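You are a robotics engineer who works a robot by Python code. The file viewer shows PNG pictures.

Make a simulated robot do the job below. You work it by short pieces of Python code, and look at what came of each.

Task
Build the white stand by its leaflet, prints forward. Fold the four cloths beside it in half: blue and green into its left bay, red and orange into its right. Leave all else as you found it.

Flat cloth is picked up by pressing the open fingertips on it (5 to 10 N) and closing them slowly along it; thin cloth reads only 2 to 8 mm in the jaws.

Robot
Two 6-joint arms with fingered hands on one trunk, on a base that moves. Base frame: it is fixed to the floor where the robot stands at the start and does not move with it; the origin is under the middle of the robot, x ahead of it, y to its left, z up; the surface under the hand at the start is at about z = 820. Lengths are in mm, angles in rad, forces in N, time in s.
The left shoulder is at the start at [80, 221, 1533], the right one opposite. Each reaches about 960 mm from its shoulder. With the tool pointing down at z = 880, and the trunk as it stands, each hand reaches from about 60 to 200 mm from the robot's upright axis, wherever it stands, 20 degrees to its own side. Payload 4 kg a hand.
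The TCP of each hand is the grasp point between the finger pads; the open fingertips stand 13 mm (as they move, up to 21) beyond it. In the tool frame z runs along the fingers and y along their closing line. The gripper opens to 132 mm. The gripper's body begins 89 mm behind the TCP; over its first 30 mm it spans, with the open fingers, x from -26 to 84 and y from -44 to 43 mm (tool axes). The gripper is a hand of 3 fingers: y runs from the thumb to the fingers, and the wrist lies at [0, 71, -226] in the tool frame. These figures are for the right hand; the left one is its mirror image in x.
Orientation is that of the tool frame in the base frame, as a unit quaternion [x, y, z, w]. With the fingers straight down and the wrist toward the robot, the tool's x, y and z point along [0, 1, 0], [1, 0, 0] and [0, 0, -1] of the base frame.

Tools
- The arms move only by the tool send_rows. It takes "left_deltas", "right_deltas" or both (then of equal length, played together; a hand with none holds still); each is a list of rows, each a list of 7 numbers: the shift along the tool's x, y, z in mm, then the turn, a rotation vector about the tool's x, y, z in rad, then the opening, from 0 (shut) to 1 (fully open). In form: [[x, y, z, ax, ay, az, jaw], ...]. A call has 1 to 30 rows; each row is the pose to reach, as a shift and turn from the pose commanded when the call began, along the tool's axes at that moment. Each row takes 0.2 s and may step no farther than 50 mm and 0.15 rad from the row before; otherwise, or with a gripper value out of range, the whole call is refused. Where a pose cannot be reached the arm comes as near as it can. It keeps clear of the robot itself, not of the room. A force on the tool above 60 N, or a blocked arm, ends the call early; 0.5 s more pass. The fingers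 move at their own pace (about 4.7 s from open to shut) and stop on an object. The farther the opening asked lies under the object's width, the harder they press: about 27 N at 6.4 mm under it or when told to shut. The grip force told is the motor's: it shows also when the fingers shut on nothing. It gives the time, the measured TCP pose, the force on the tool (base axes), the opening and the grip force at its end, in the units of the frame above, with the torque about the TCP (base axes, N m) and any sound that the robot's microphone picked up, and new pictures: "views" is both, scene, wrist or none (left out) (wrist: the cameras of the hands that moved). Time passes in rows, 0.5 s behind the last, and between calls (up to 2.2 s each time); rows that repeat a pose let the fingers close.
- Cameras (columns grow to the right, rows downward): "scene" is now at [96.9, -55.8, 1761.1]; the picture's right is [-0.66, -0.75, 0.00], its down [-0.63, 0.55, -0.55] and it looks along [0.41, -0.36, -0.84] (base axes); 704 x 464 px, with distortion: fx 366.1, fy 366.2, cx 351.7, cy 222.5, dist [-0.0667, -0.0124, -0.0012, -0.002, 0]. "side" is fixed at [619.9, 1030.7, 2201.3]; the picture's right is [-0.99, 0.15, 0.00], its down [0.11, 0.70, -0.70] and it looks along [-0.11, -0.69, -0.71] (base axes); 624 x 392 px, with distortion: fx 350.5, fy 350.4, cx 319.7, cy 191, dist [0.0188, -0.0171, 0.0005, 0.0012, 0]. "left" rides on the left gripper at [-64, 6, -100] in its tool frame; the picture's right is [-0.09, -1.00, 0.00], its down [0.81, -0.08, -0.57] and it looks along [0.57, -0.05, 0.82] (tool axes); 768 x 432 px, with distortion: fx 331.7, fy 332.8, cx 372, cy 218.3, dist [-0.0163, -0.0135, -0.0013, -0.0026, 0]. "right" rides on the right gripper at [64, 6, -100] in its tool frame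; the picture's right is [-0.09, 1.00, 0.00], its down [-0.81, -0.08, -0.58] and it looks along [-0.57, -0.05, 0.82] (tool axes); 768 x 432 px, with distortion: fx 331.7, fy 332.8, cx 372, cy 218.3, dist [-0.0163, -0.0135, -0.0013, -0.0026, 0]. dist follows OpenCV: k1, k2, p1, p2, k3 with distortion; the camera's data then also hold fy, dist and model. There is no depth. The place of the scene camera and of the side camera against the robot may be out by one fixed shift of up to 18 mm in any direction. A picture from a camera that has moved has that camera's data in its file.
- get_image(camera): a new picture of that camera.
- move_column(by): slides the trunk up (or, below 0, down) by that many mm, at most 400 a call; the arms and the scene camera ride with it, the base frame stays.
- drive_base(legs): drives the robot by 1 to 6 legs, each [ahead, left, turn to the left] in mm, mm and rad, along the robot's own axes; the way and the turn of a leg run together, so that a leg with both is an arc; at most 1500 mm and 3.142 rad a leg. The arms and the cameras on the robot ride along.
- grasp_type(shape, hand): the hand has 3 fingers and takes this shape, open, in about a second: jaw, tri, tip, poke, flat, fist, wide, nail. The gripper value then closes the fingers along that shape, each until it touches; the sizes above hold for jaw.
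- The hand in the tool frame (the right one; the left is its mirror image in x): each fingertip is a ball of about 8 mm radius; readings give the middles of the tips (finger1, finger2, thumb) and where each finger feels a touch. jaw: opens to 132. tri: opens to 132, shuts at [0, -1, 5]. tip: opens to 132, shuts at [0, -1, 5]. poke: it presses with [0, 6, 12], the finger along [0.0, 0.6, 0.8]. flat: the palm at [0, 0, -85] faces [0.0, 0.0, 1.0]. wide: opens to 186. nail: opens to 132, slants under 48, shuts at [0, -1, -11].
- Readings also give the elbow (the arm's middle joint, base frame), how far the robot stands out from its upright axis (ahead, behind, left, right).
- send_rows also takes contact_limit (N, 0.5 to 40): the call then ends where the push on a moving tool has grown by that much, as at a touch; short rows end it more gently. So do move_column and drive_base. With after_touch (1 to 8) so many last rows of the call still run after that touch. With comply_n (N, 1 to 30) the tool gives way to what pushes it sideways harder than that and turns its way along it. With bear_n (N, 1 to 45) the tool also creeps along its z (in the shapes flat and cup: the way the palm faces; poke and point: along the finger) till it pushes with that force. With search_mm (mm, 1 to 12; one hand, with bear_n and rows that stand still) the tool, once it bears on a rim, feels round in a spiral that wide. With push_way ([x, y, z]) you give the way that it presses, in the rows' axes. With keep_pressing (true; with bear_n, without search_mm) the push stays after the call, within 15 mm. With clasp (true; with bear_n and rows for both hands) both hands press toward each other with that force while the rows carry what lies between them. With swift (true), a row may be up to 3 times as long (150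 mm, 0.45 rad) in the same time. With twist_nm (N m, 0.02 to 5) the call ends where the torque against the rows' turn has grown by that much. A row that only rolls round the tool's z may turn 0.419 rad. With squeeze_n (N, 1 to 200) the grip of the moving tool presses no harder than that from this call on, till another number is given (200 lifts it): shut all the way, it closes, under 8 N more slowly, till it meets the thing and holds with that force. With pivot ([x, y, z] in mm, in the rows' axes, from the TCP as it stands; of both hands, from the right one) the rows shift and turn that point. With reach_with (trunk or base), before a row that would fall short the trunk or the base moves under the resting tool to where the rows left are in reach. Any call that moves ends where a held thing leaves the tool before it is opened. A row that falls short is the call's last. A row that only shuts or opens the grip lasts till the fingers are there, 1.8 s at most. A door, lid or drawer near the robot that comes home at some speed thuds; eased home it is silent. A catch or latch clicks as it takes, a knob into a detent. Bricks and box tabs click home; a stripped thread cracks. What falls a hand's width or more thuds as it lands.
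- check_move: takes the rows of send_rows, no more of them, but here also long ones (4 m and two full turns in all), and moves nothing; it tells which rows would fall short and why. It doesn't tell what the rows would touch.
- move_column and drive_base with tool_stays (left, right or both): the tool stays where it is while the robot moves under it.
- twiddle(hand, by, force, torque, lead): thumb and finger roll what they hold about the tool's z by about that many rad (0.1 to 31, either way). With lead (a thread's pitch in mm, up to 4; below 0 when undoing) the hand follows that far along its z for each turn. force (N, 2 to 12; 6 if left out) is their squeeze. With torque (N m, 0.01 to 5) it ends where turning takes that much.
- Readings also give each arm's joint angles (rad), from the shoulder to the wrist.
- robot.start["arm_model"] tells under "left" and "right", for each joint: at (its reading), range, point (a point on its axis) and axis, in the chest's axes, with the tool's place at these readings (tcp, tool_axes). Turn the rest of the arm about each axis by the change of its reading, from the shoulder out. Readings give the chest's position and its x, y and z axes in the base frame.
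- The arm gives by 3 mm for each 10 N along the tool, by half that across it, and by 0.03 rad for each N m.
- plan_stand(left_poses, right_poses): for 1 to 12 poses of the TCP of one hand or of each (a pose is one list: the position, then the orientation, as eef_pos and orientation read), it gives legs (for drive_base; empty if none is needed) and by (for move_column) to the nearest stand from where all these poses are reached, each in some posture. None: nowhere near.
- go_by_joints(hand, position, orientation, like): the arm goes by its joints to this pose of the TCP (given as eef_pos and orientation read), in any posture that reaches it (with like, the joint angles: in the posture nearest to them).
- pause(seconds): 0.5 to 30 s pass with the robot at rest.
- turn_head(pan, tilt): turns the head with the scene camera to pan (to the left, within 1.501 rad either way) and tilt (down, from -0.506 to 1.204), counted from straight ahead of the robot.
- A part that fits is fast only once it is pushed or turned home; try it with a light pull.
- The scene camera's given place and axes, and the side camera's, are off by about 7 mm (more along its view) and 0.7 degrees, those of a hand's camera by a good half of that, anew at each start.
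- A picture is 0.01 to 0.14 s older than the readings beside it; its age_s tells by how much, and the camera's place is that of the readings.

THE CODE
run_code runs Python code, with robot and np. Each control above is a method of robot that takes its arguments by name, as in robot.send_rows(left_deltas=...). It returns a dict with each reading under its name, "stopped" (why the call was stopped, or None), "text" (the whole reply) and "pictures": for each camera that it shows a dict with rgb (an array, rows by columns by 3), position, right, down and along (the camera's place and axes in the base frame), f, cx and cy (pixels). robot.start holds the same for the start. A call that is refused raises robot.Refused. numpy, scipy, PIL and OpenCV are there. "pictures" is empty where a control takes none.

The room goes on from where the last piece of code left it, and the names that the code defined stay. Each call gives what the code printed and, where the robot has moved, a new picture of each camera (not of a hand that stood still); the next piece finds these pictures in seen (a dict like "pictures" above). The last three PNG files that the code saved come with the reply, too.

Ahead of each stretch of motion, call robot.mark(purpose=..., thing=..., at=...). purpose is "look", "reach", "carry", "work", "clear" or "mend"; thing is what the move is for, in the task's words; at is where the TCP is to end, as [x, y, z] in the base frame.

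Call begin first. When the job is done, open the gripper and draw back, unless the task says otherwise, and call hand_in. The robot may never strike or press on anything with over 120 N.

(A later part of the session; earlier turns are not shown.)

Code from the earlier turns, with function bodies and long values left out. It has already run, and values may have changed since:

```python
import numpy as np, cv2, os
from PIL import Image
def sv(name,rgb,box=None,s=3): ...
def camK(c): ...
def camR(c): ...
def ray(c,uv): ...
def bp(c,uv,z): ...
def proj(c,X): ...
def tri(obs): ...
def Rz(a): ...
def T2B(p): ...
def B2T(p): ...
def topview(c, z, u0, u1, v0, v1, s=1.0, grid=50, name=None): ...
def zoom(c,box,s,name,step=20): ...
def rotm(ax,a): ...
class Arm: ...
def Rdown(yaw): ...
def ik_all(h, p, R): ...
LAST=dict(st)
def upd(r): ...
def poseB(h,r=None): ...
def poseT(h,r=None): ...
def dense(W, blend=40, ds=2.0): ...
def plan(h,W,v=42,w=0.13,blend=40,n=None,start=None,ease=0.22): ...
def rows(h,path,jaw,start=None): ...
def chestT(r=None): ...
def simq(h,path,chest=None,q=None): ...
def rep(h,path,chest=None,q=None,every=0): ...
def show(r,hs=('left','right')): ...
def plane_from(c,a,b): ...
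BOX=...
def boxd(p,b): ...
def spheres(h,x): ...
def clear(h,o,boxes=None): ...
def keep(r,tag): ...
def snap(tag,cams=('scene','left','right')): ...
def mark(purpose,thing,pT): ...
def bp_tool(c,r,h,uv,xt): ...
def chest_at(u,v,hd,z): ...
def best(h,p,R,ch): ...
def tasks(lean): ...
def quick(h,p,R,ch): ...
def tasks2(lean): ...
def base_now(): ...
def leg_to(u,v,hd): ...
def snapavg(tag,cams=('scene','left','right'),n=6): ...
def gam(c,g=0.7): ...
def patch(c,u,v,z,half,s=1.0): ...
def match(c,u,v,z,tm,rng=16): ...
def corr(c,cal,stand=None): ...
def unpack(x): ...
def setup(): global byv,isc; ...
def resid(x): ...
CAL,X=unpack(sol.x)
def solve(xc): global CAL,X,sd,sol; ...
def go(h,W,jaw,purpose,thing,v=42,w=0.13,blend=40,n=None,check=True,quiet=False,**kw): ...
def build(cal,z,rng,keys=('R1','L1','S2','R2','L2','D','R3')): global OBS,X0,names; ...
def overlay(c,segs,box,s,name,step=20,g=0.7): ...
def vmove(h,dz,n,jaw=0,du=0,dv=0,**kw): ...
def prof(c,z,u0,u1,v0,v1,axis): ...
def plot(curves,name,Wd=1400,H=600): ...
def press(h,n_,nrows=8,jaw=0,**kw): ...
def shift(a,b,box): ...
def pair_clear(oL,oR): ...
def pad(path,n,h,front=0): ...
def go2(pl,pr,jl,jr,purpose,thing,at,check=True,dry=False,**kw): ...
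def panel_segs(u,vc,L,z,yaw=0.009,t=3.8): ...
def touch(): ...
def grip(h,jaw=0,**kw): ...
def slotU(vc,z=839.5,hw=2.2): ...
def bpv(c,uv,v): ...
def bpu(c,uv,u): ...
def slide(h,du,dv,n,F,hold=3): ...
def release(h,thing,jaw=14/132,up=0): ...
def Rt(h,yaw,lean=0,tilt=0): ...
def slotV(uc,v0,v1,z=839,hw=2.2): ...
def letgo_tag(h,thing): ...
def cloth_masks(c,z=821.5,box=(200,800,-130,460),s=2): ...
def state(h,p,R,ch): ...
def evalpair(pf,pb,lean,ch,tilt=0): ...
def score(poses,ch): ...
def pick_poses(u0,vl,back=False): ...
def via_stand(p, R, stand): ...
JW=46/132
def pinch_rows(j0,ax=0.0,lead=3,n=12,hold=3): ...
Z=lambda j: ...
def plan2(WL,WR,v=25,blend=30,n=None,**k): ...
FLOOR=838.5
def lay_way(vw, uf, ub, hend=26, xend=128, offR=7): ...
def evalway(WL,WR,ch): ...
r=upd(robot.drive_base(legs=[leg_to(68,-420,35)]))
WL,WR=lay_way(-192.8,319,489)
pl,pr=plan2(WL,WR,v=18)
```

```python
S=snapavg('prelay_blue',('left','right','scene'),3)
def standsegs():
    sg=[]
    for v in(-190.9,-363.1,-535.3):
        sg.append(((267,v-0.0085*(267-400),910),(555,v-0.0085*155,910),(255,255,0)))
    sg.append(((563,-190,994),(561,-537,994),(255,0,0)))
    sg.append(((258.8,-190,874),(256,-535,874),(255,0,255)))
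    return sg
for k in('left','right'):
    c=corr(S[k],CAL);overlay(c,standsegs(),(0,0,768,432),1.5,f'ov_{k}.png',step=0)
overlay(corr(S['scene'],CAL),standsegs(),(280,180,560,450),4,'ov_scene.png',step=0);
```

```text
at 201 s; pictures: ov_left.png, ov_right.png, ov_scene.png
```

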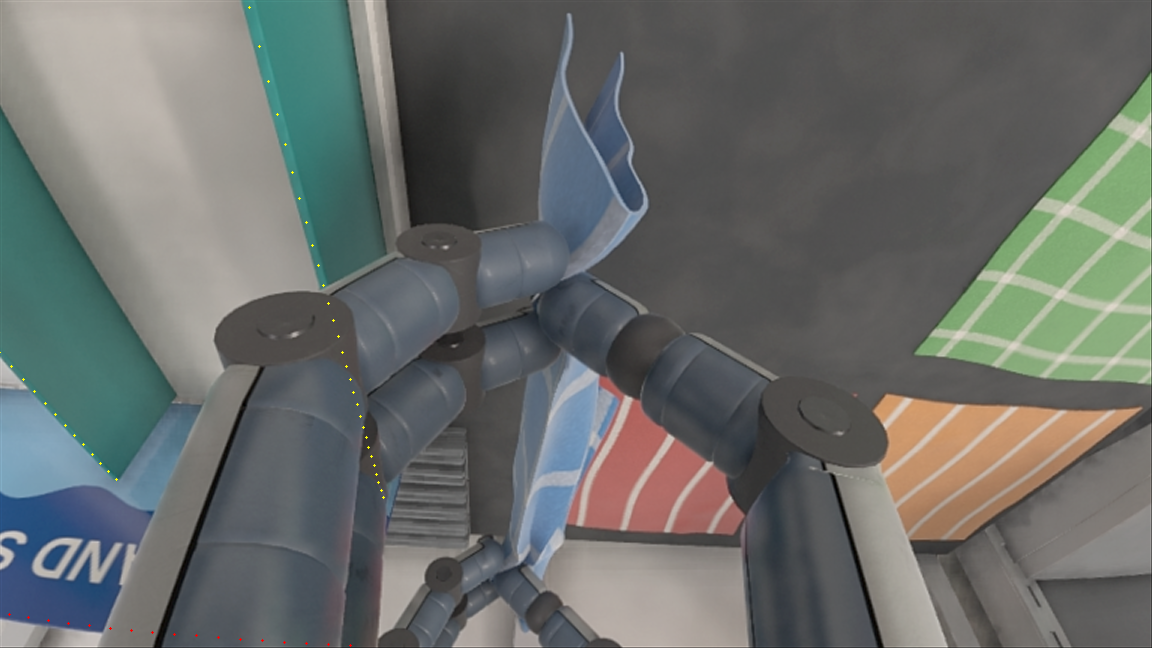

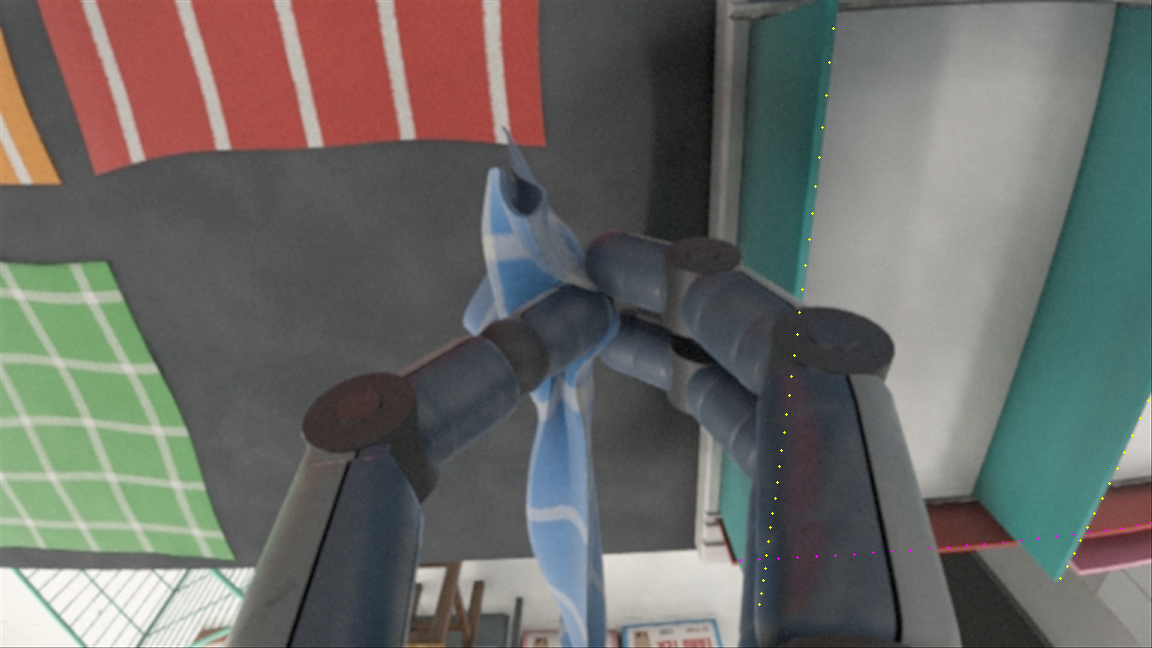

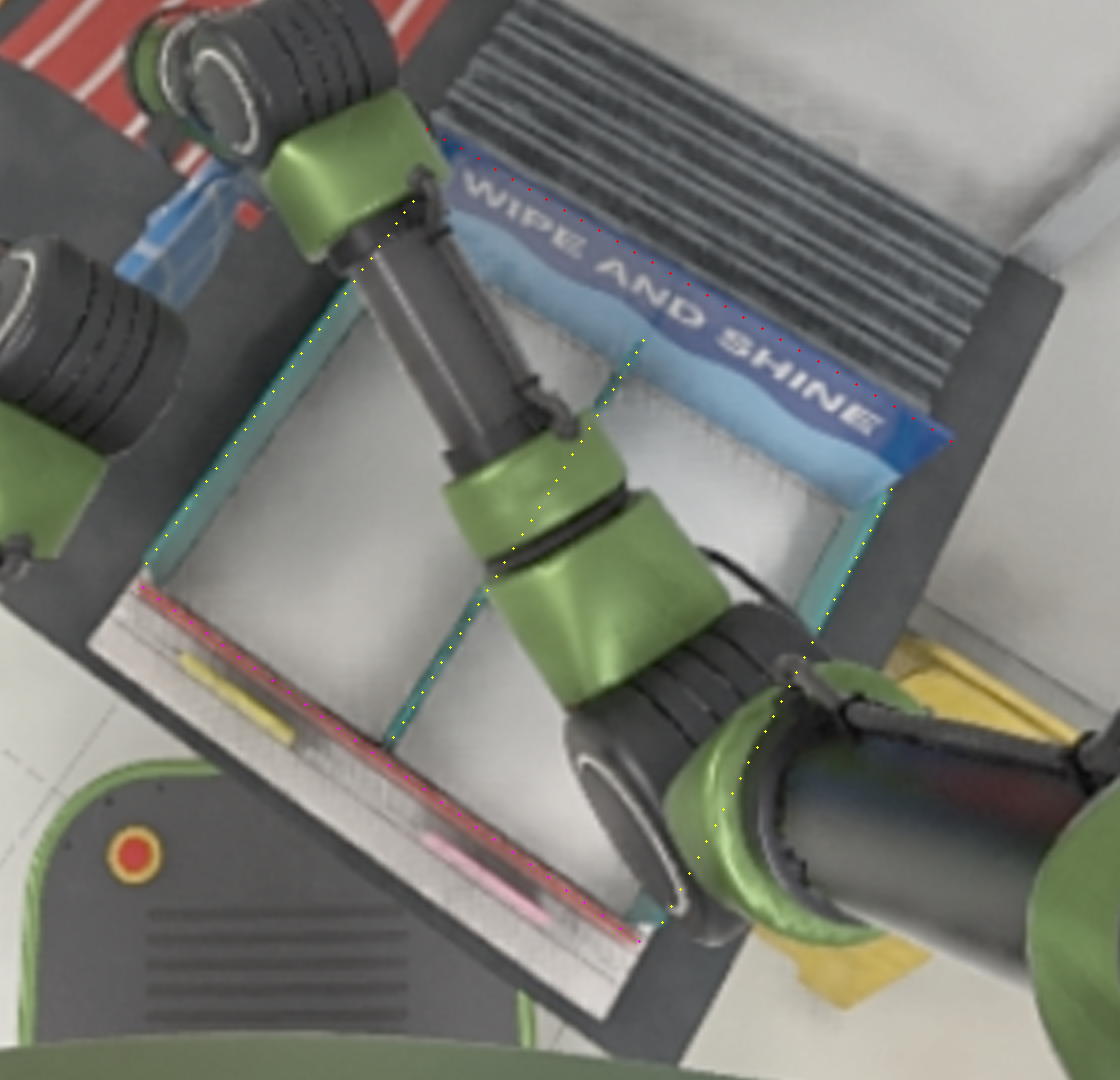

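```python
WL,WR=lay_way(-192.8,319,489)
pl,pr=plan2(WL[:3],WR[:3],v=18)
r=go2(pl,pr,0,0,'carry','blue cloth',WL[-1][0])
```

```text
left 15 rows; err 0.0001 min margins [1.1  0.86 0.46 2.18 0.34 1.31] max dq 0.052661624075506175 end q [-0.77 -0.29  1.9  -0.23 -1.47 -1.4 ]
right 15 rows; err 0.0000 min margins [1.36 1.11 0.75 2.69 0.67 0.35] max dq 0.04012249779702581 end q [-0.48 -0.04  1.66 -0.12 -1.32  2.66]
left clearance {}
right clearance {'leafshelf': (78, 0, 16), 'leaf1': (134, 0, 16), 'header': (15, 14, 16)}
between arms 41
t 204.1 stopped: None
left T [ 318.99 -277.66  908.5 ] yaw -95.75 z [ 0.15 -0.47 -0.87] F [0.86 0.01 0.3 ] M [ 0.13  0.03 -0.04] w 8.6 g 26.5
right T [ 489.06 -272.07  909.  ] yaw -97.85 z [ 0.21 -0.47 -0.86] F [-1.34  0.14 -0.1 ] M [ 0.   -0.09  0.03] w 7.3 g 27.1
  | left joints allow a turn about the tool's z of: [1.222, -0.873]
  | right joints allow a turn about the tool's z of: [0.175, -1.222]
  | robot x, y, heading: [-188.7, -381.2, -0.018]
  | chest position: [-186.1, -380.4, 1532.6]
at 204 s; pictures: scene, right, left, side
```

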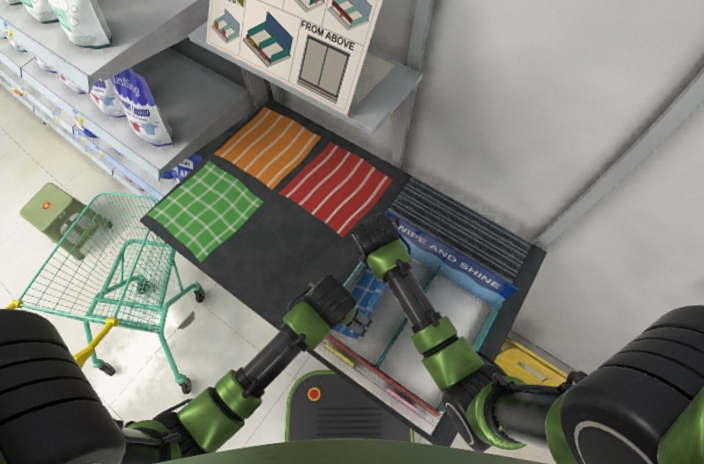

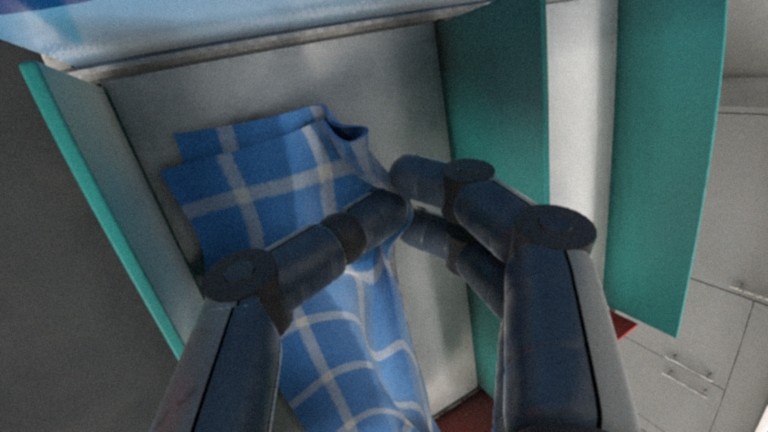

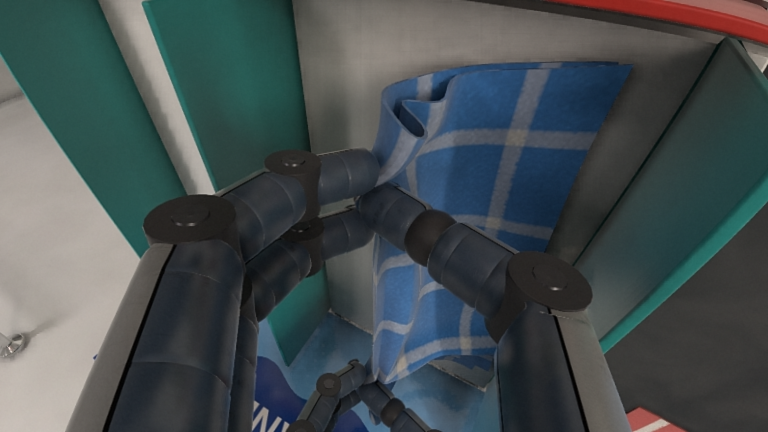

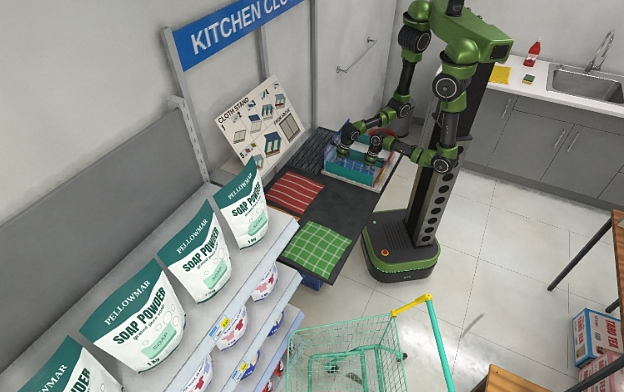

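```python
S=snapavg('midlay_blue',('left','right'),3)
cl,cr=corr(S['left'],CAL),corr(S['right'],CAL)
a=topview(cl,FLOOR+2,240,580,-380,-170,2.5,50);b=topview(cr,FLOOR+2,240,580,-380,-170,2.5,50)
Image.fromarray(np.hstack([a,b])).save('tv.png')
for uv in[(630,65),(548,250),(540,63)]:print('L',B2T(bp(cl,uv,FLOOR+3)).round(1))
for uv in[(176,133),(163,172),(205,262),(322,106)]:print('R',B2T(bp(cr,uv,FLOOR+3)).round(1))
```

```text
L [[ 280.5 -214.4  841.5]]
L [[ 373.3 -208.3  841.5]]
L [[ 285.5 -242.8  841.5]]
R [[ 529.8 -213.9  841.5]]
R [[ 515.1 -202.4  841.5]]
R [[ 467.4 -202.4  841.5]]
R [[ 525.5 -283.2  841.5]]
at 208 s; pictures: tv.png
```

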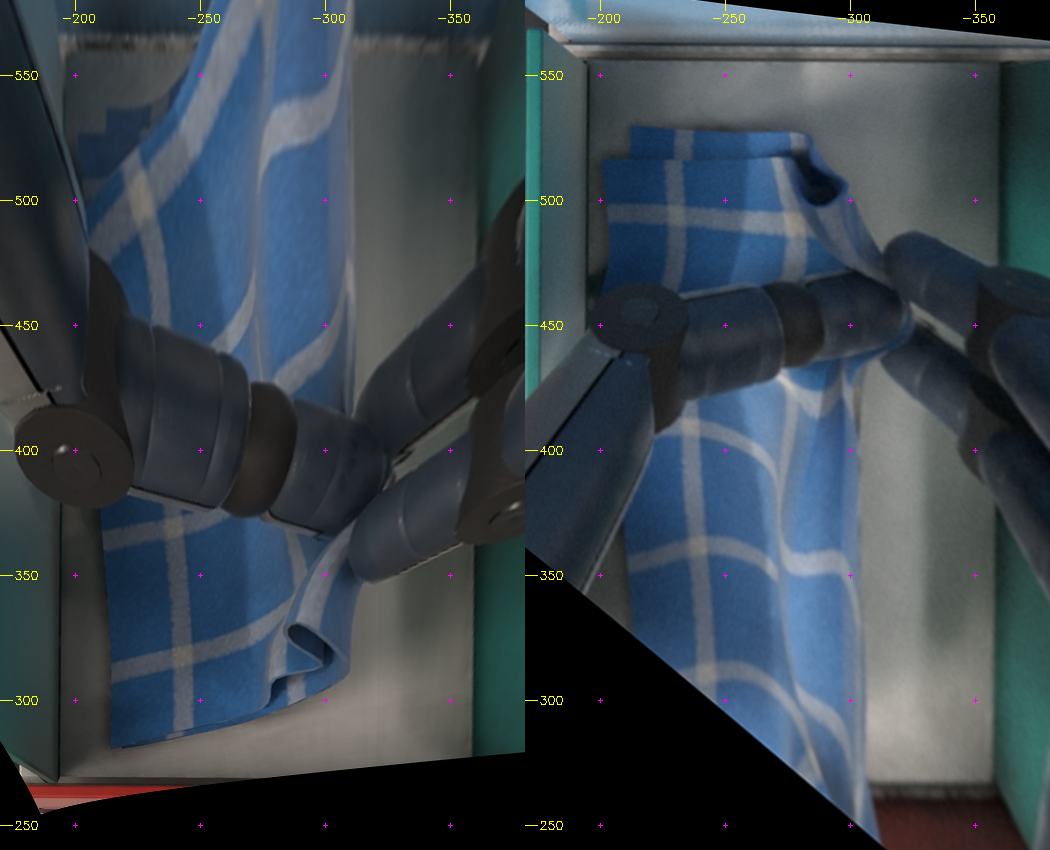

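```python
pl,pr=plan2(WL[-1:],WR[-1:],v=8)
r=go2(pl,pr,0,0,'carry','blue cloth',WL[-1][0],contact_limit=6)
```

```text
left 10 rows; err 0.0000 min margins [0.95 0.86 0.67 2.61 0.54 1.61] max dq 0.022696123507813803 end q [-0.92 -0.25  1.73 -0.25 -1.39 -1.22]
right 10 rows; err 0.0000 min margins [1.39 1.03 0.91 2.74 0.7  0.35] max dq 0.016836104648978667 end q [-0.42 -0.12  1.61 -0.11 -1.18  2.61]
left clearance {}
right clearance {'header': (9, 9, 16)}
between arms 37
t 213.7 stopped: None
left T [ 319.26 -319.73  864.4 ] yaw -95.56 z [ 0.15 -0.47 -0.87] F [ 1.46 -0.3   0.  ] M [ 0.14  0.09 -0.04] w 8.4 g 26.9
right T [ 489.38 -314.72  864.8 ] yaw -97.77 z [ 0.21 -0.48 -0.85] F [-2.23  0.35 -0.6 ] M [-0.08 -0.18  0.02] w 7.0 g 27.3
  | left joints allow a turn about the tool's z of: [1.222, -4.538]
  | right joints allow a turn about the tool's z of: [0.175, -1.571]
  | robot x, y, heading: [-188.7, -381.2, -0.018]
  | chest position: [-186.3, -380.6, 1532.6]
at 214 s; pictures: scene, right, left, side
```

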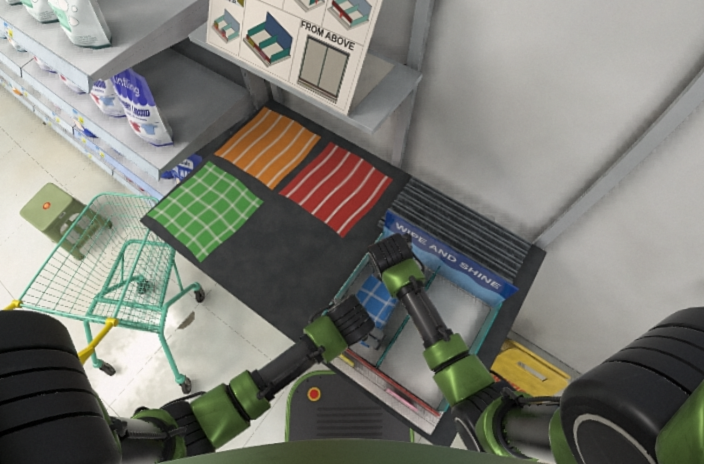

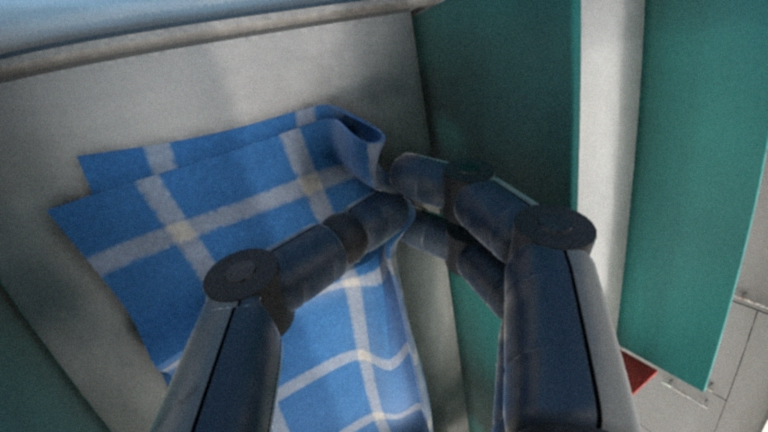

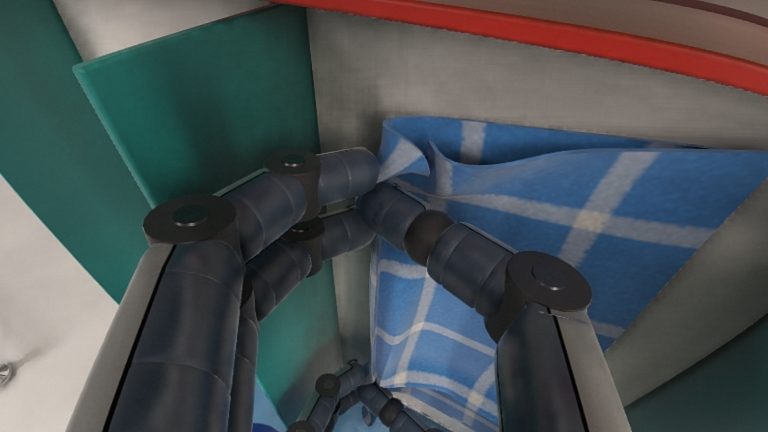

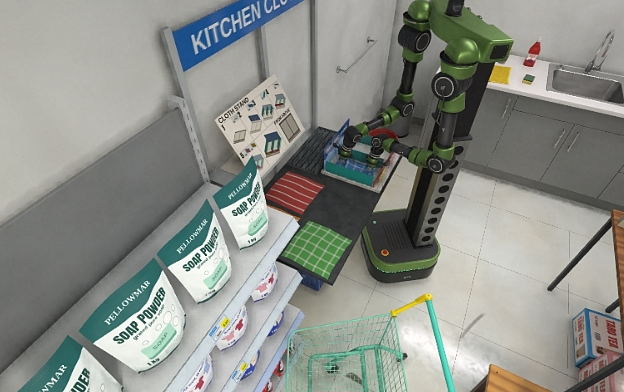

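```python
j=22/132
pL,RL=poseT('left')[:2];pR,RR=poseT('right')[:2]
mark('clear','blue cloth',pL+[0,20,125])
r=upd(robot.send_rows(left_deltas=[Z(j)],right_deltas=[Z(j)]));show(r)
WL2=[(pL+[0,0,45],Rt('left',-90.5,10,-28)),(pL+[0,20,125],Rt('left',-90.5,8,-12))]
WR2=[(pR+[0,0,45],Rt('right',-90.5,-14,-28)),(pR+[-6,20,125],Rt('right',-90.5,-12,-12))]
pl,pr=plan2(WL2,WR2,v=16)
r=go2(pl,pr,j,j,'clear','blue cloth',WL2[-1][0])
```

```text
t 214.9 stopped: None
left T [ 319.16 -319.93  865.4 ] yaw -95.75 z [ 0.15 -0.47 -0.87] F [ 0.04 -1.08  3.3 ] M [ 0.19  0.05 -0.04] w 21.1 g 0.1
right T [ 489.68 -314.63  865.6 ] yaw -97.86 z [ 0.21 -0.48 -0.85] F [-0.72 -0.03  2.1 ] M [-0.06 -0.13  0.01] w 21.6 g 0.1
  | left joints allow a turn about the tool's z of: [1.222, -4.538]
  | right joints allow a turn about the tool's z of: [0.175, -1.571]
  | robot x, y, heading: [-188.7, -381.2, -0.018]
  | chest position: [-186.7, -380.6, 1532.7]
left 11 rows; err 0.0001 min margins [0.82 0.89 0.51 2.33 0.09 1.72] max dq 0.07151237309298386 end q [-1.05 -0.18  2.06 -0.53 -1.92 -1.28]
right 11 rows; err 0.0001 min margins [1.45 0.93 0.48 2.74 0.66 0.39] max dq 0.06427764871255603 end q [-0.33 -0.22  2.08  0.13 -1.35  2.48]
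left clearance {}
right clearance {'header': (8, 0, 16)}
between arms 26
t 217.7 stopped: None
left T [ 319.46 -300.43  988.4 ] yaw -92.43 z [ 0.13 -0.2  -0.97] F [-0.36 -0.01 -0.5 ] M [ 0.04 -0.04 -0.02] w 23.2 g 0.0
right T [ 482.96 -295.16  988.8 ] yaw -92.91 z [ 0.2  -0.21 -0.96] F [ 0.12 -0.16 -1.  ] M [ 0.   -0.02 -0.03] w 20.8 g 0.1
  | left joints allow a turn about the tool's z of: [1.571, 0.0]
  | right joints allow a turn about the tool's z of: [0.349, -1.047]
  | robot x, y, heading: [-188.7, -381.2, -0.018]
  | chest position: [-186.4, -380.9, 1532.6]
at 218 s; pictures: scene, right, left, side
```

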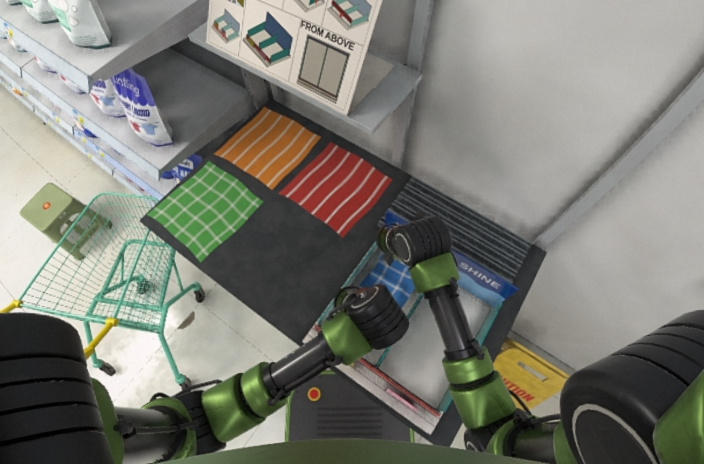

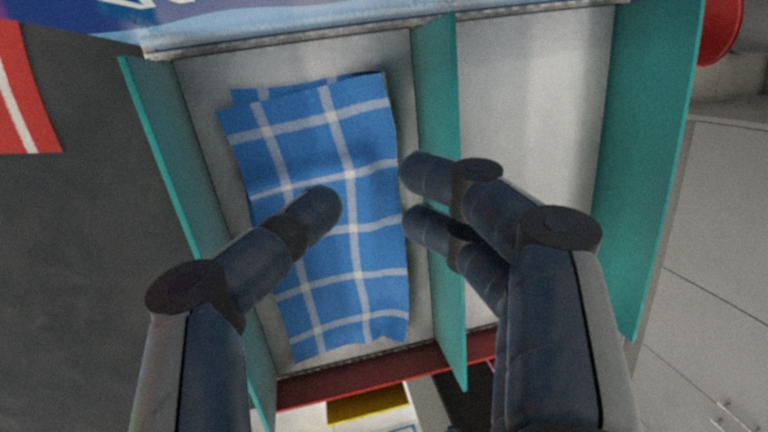

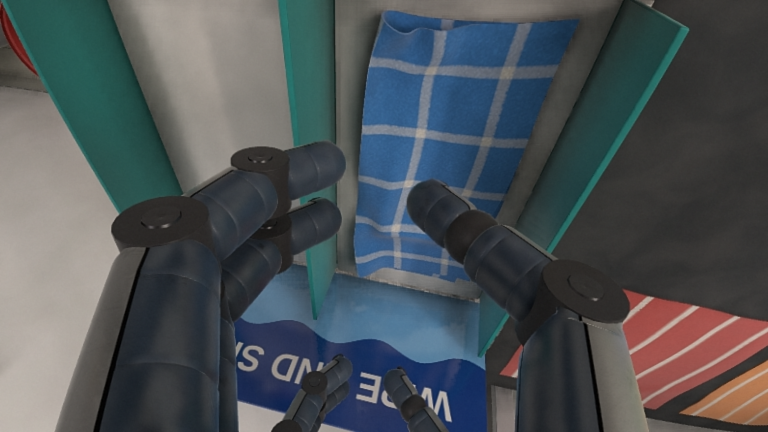

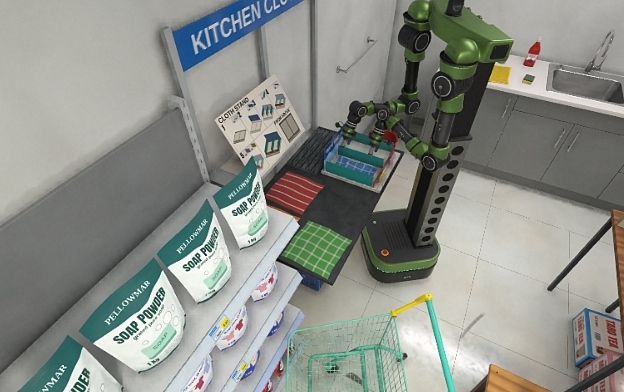

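```python
S=snapavg('laid_blue',('left','right'),4)
cl,cr=corr(S['left'],CAL),corr(S['right'],CAL)
a=topview(cl,FLOOR+3,240,580,-380,-170,2.8,50);b=topview(cr,FLOOR+3,240,580,-380,-170,2.8,50)
Image.fromarray(np.hstack([a,b])).save('tv.png')
zoom(gam(cl,0.8),(340,0,600,120),4,'z1.png',0);zoom(gam(cr,0.8),(200,50,420,170),4,'z2.png',0);
```

```text
at 218 s; pictures: tv.png, z1.png, z2.png
```

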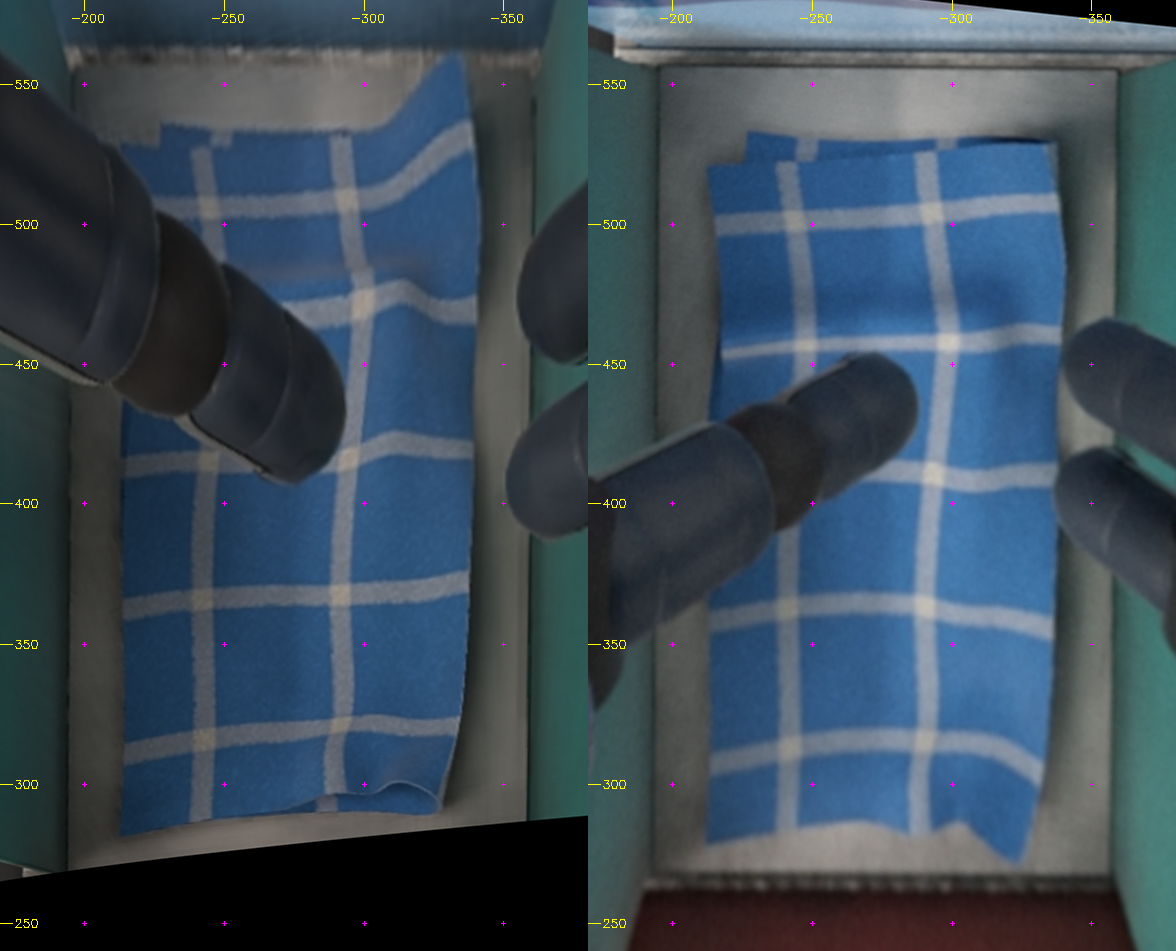

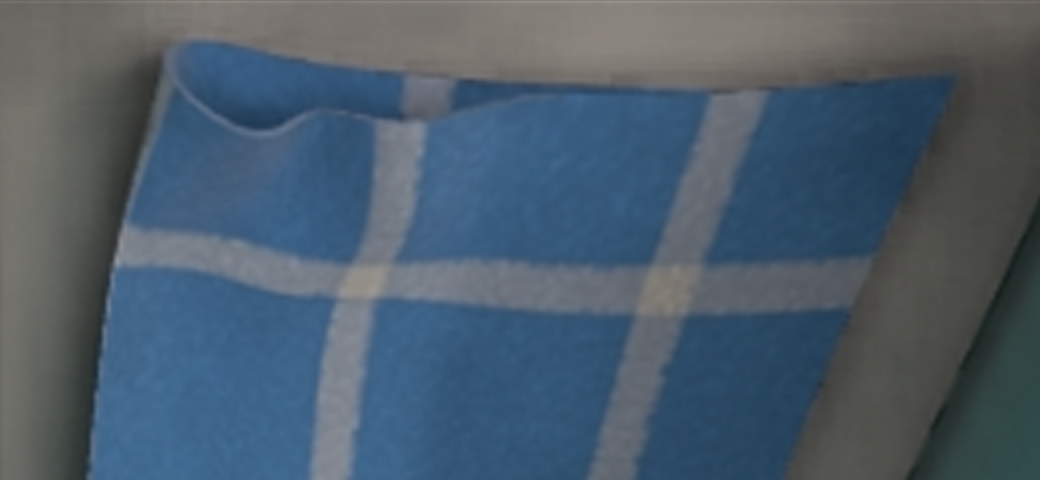

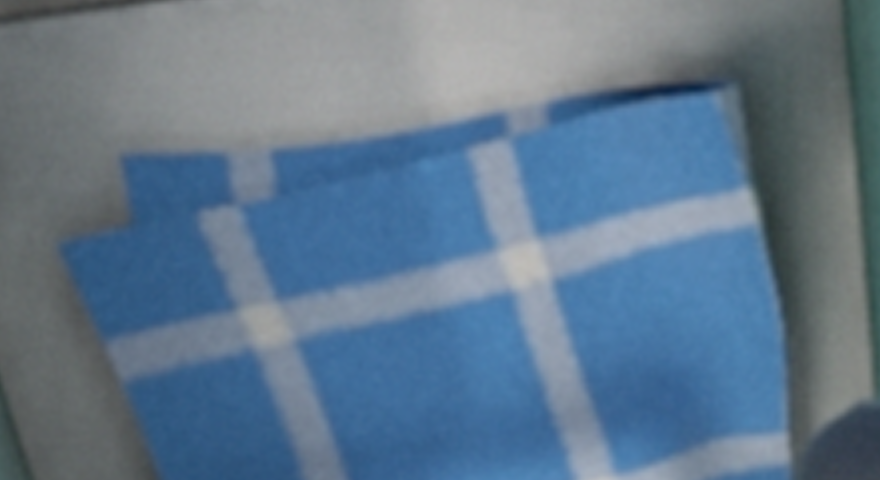

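```python
print(BOX)
ch=chest_at(70,-16,35,1532.6)
GL,GR=np.array([274,312.3]),np.array([445,298.5])
for z in(835,880,985):
    print(z,evalway([((*GL,z),Rt('left',-94.6,0,0))],[((*GR,z),Rt('right',-94.6,0,0))],ch).round(2))
print(985,evalway([((*GL,985),Rt('left',-94.6,8,0))],[((*GR,985),Rt('right',-94.6,-10,0))],ch).round(2))
```

```text
{'leafshelf': ((602, 850), (-113, 445), (1168, 1200)), 'leaf1': ((635, 850), (-50, 390), (1200, 1300)), 'leaf2': ((680, 850), (-50, 390), (1290, 1460)), 'goods': ((358, 850), (482, 1500), (0, 1500)), 'wall': ((842, 950), (-2000, 2000), (0, 2500)), 'header': ((561, 570), (-540, -187), (820, 995))}
835 [  0.71   0.4   61.63 138.58  99.82]
880 [  0.61   0.34  61.64 119.24 100.45]
985 [  0.38   0.24  61.65  97.91 100.6 ]
985 [  0.38   0.2   53.87 107.99 100.99]
at 218 s; pictures: none, as the robot has not moved
```

```python
mark('reach','green cloth',(400,105,988))
r=upd(robot.drive_base(legs=[leg_to(70,-16,35)]));show(r);print(base_now())
S=snapavg('pre_green',('scene','left','right'),4)
cs,cl,cr=[corr(S[k],CAL) for k in('scene','left','right')]
Image.fromarray(np.hstack([topview(c,821.5,200,540,150,470,1.5,50) for c in(cs,cl,cr)])).save('tv.png')
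```

```text
t 220.8 stopped: None
left T [315.28 103.11 988.4 ] yaw -92.33 z [ 0.13 -0.2  -0.97] F [-0.28  0.04 -0.1 ] M [ 0.04 -0.03  0.  ] w 23.2 g 0.1
right T [479.01 108.05 988.5 ] yaw -92.91 z [ 0.2  -0.21 -0.96] F [-0.12  0.16 -0.5 ] M [-0.02 -0.04 -0.02] w 20.8 g 0.1
  | robot x, y, heading: [43.3, -53.2, -0.011]
  | chest position: [47.5, -51.9, 1532.6]
(np.float64(66.29500540476084), np.float64(-17.609720565151804), 0.617)
at 221 s; pictures: scene, right, left, side, tv.png
```

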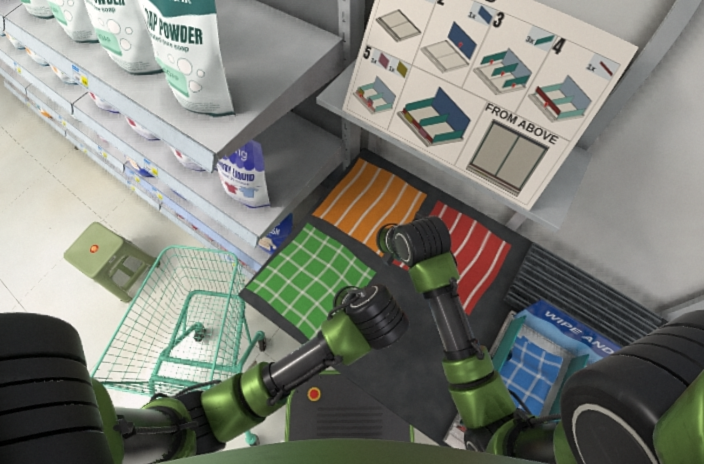

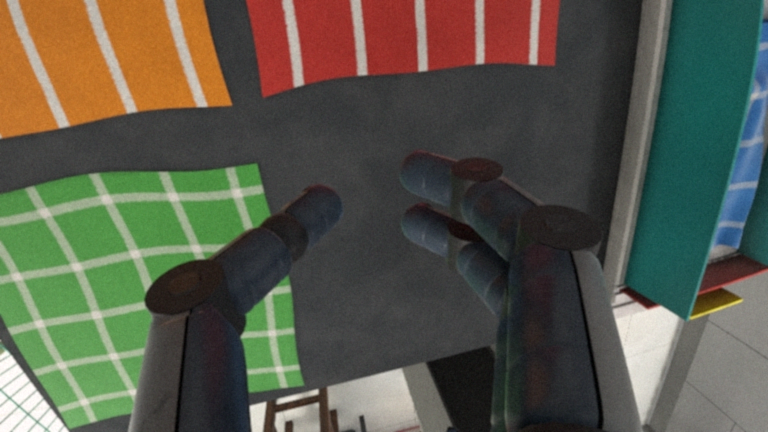

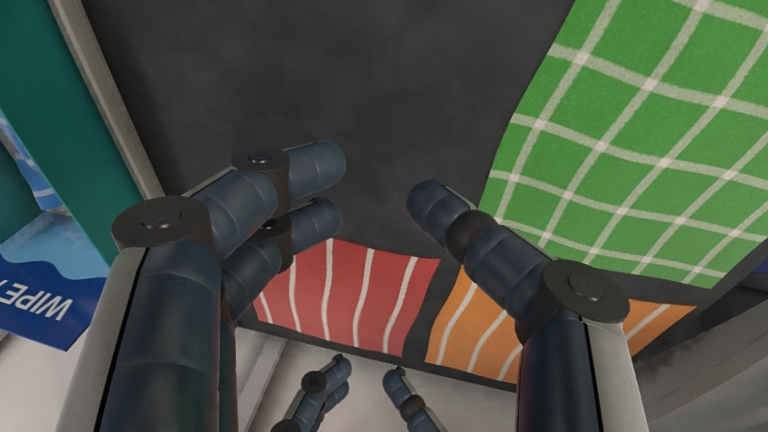

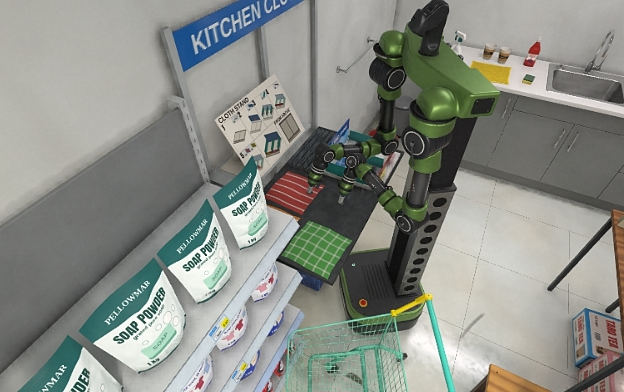

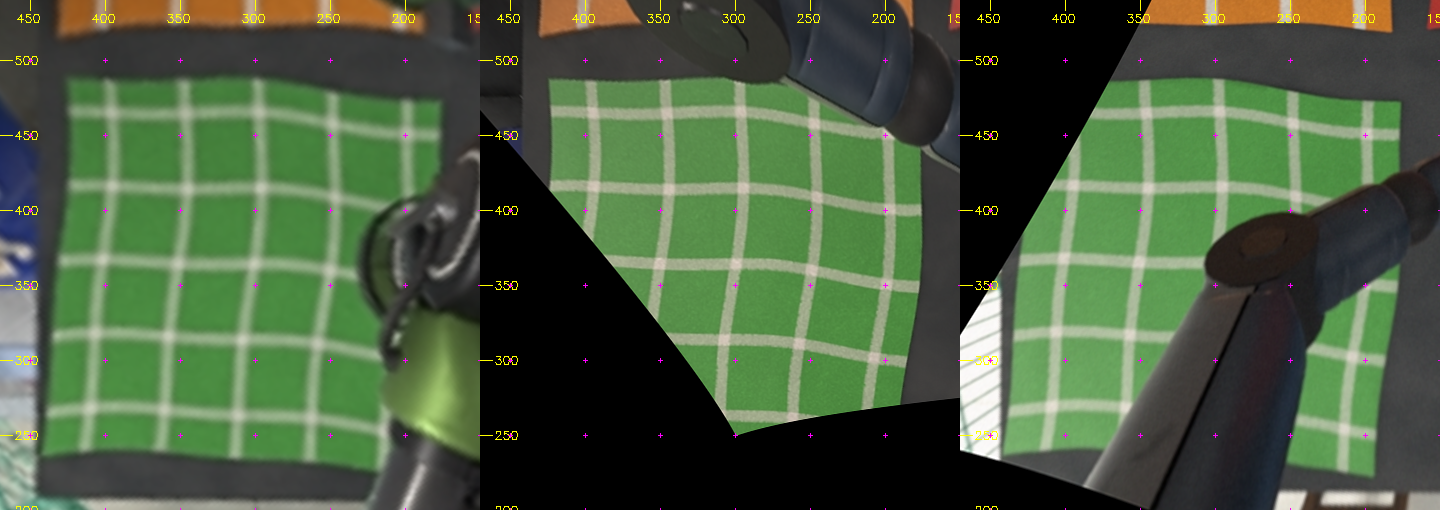

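```python
GL,GR=np.array([276,313.]),np.array([445,301.5]);yw=-94.5
WL=[((*(GL+[3,-25]),895),Rt('left',yw,0,0)),((*GL,840),Rt('left',yw,0,0))]
WR=[((*(GR+[3,-25]),895),Rt('right',yw,0,0)),((*GR,840),Rt('right',yw,0,0))]
pl,pr=plan2(WL,WR,v=28)
r=go2(pl,pr,JW,JW,'reach','green cloth',WL[-1][0])
```

```text
left 13 rows; err 0.0000 min margins [0.82 0.86 0.51 2.15 0.1  1.37] max dq 0.07704437255525165 end q [-0.49 -0.27  1.67 -0.71 -1.31 -1.61]
right 13 rows; err 0.0000 min margins [1.35 0.93 0.49 2.52 0.67 0.36] max dq 0.10600354458806094 end q [-0.52  0.15  1.23  0.34 -0.74  2.6 ]
left clearance {'goods': (144, 12, 15)}
right clearance {'leafshelf': (82, 0, 16), 'leaf1': (127, 0, 16), 'goods': (136, 12, 18)}
between arms 26
t 223.8 stopped: None
left T [275.92 312.54 840.2 ] yaw -94.62 z [ 0.  0. -1.] F [-0.26  0.18  0.5 ] M [-0.05 -0.02 -0.01] w 46.4 g 0.0
right T [444.79 300.7  840.1 ] yaw -94.51 z [ 0.   -0.01 -1.  ] F [ 0.64 -0.03  0.1 ] M [-0.01  0.09  0.  ] w 44.8 g 0.0
  | left joints allow a turn about the tool's z of: [1.047, -1.222]
  | right joints allow a turn about the tool's z of: [0.175, -2.269]
  | robot x, y, heading: [43.3, -53.2, -0.011]
  | chest position: [47.4, -52.1, 1532.6]
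at 224 s; pictures: scene, right, left, side
```

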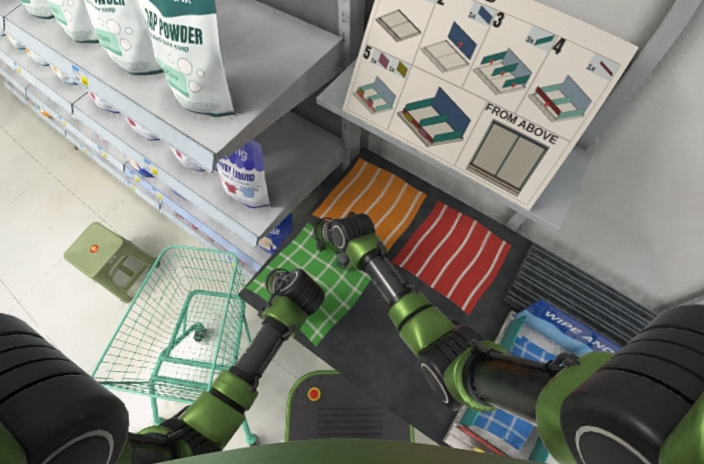

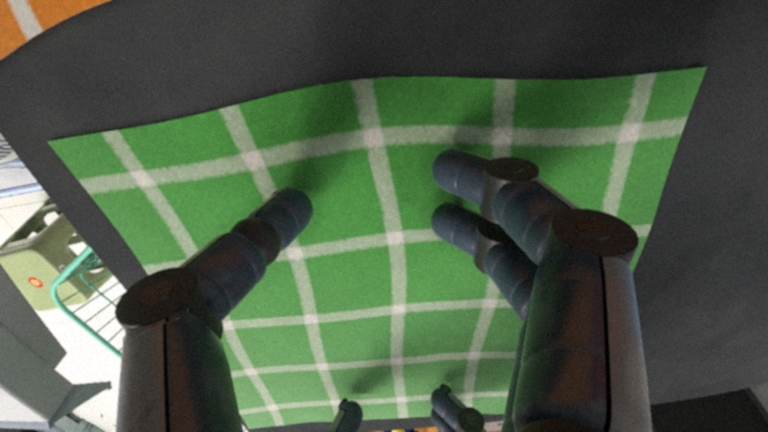

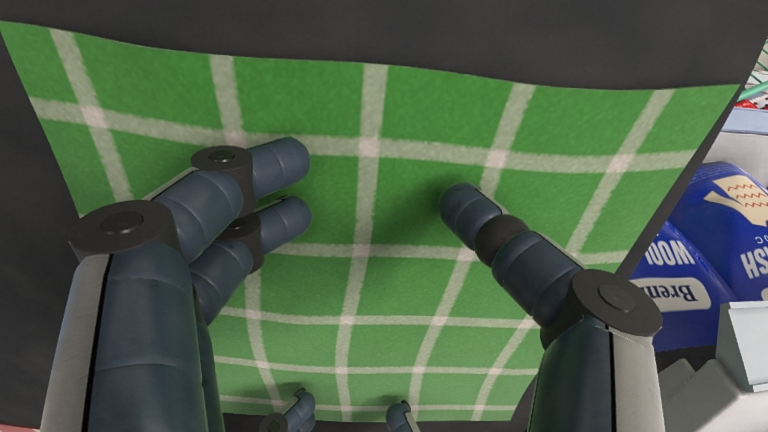

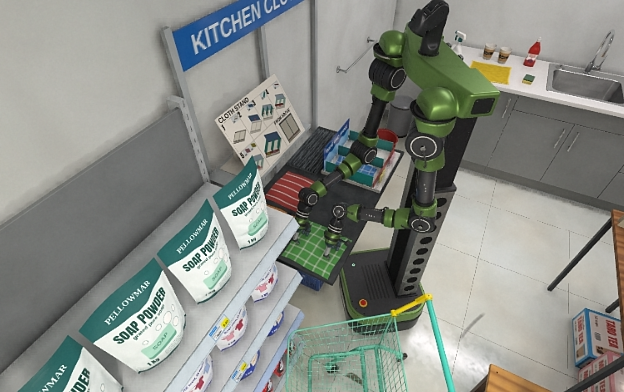

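```python
mark('work','green cloth',(*GL,834.8))
r=upd(robot.send_rows(left_deltas=[Z(JW)]*8,right_deltas=[Z(JW)]*8,bear_n=7));show(r)
print(r.get('left_touch'),r.get('right_touch'));print(r['left_fingertips'],r['right_fingertips'])
```

```text
t 225.9 stopped: None
left T [275.95 312.32 835.2 ] yaw -94.62 z [ 0.  0. -1.] F [-1.6   0.32  7.2 ] M [-0.11 -0.08 -0.05] w 44.6 g 0.1
right T [444.68 301.36 835.1 ] yaw -94.41 z [ 0. -0. -1.] F [-0.71 -0.39  5.3 ] M [-0.13  0.14  0.04] w 46.4 g 0.0
  | left joints allow a turn about the tool's z of: [1.047, -1.396]
  | right joints allow a turn about the tool's z of: [0.175, -2.094]
  | robot x, y, heading: [43.3, -53.2, -0.011]
  | chest position: [45.8, -52.3, 1532.6]
None None
[[-12.0, 30.9, 5.6], [12.7, 30.6, 5.3], [-0.2, -32.2, 5.4]] [[12.0, 30.9, 5.6], [-12.1, 30.7, 4.3], [-0.5, -32.2, 3.3]]
at 226 s; pictures: scene, right, left, side
```

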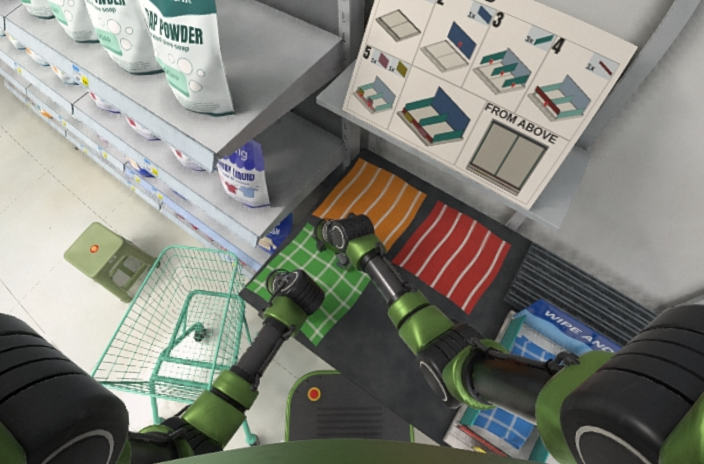

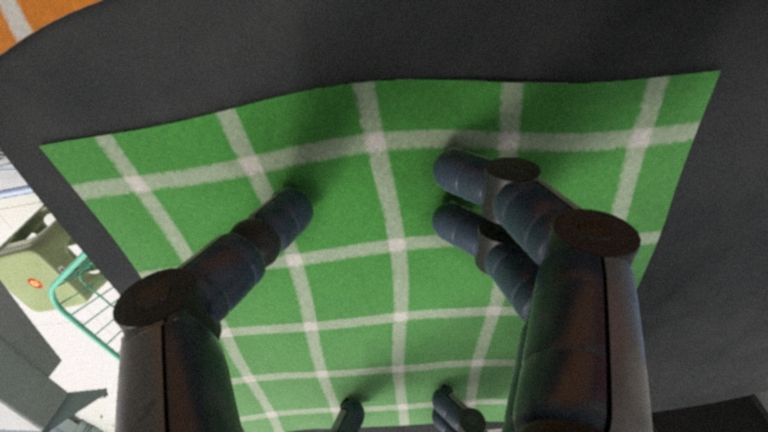

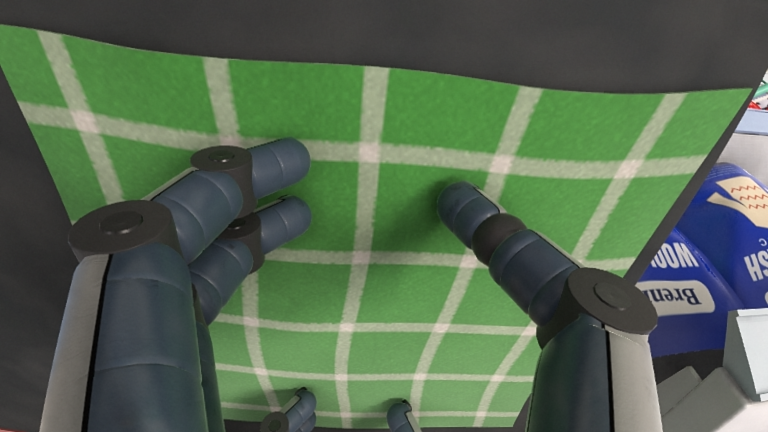

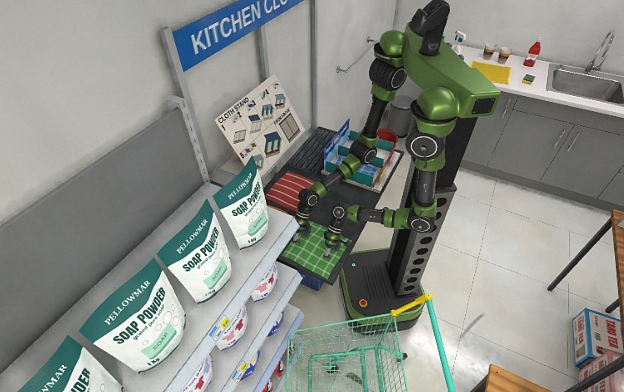

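```python
rl=[Z(JW)]*4+[Z(0)]*8
rr=[[0,0,0,-0.006,0,0,JW]]*4+[[0,0,0,-0.006,0,0,0]]*8
r=upd(robot.send_rows(left_deltas=rl,right_deltas=rr,bear_n=7));show(r)
print(r.get('left_touch'),r.get('right_touch'));print(r['left_fingertips'],r['right_fingertips'])
```

```text
t 229.2 stopped: stopped in row 5 (left hand): the held thing left the tool; the commanded pose is now the measured one
left T [276.57 313.01 834.2 ] yaw -94.62 z [ 0.  0. -1.] F [-0.44 -0.07  3.7 ] M [-0.02 -0.01  0.  ] w 2.2 g 0.0
right T [444.56 302.39 834.6 ] yaw -94.51 z [ 0.   -0.01 -1.  ] F [-0.68  0.25 -0.3 ] M [-0.05  0.09  0.02] w 17.3 g 27.3
  | left joints allow a turn about the tool's z of: [1.047, -1.396]
  | right joints allow a turn about the tool's z of: [0.175, -2.094]
  | robot x, y, heading: [43.3, -53.2, -0.011]
  | chest position: [47.6, -51.9, 1532.6]
  | stopped in row 5 (left hand): the held thing left the tool; the commanded pose is now the measured one
None None
[[-12.1, 7.1, 4.5], [12.8, 12.7, 4.0], [-0.4, -6.1, 2.8]] [[12.0, 3.3, 0.5], [-12.1, 9.2, 0.3], [-0.7, -7.4, -1.2]]
at 229 s; pictures: scene, right, left, side
```

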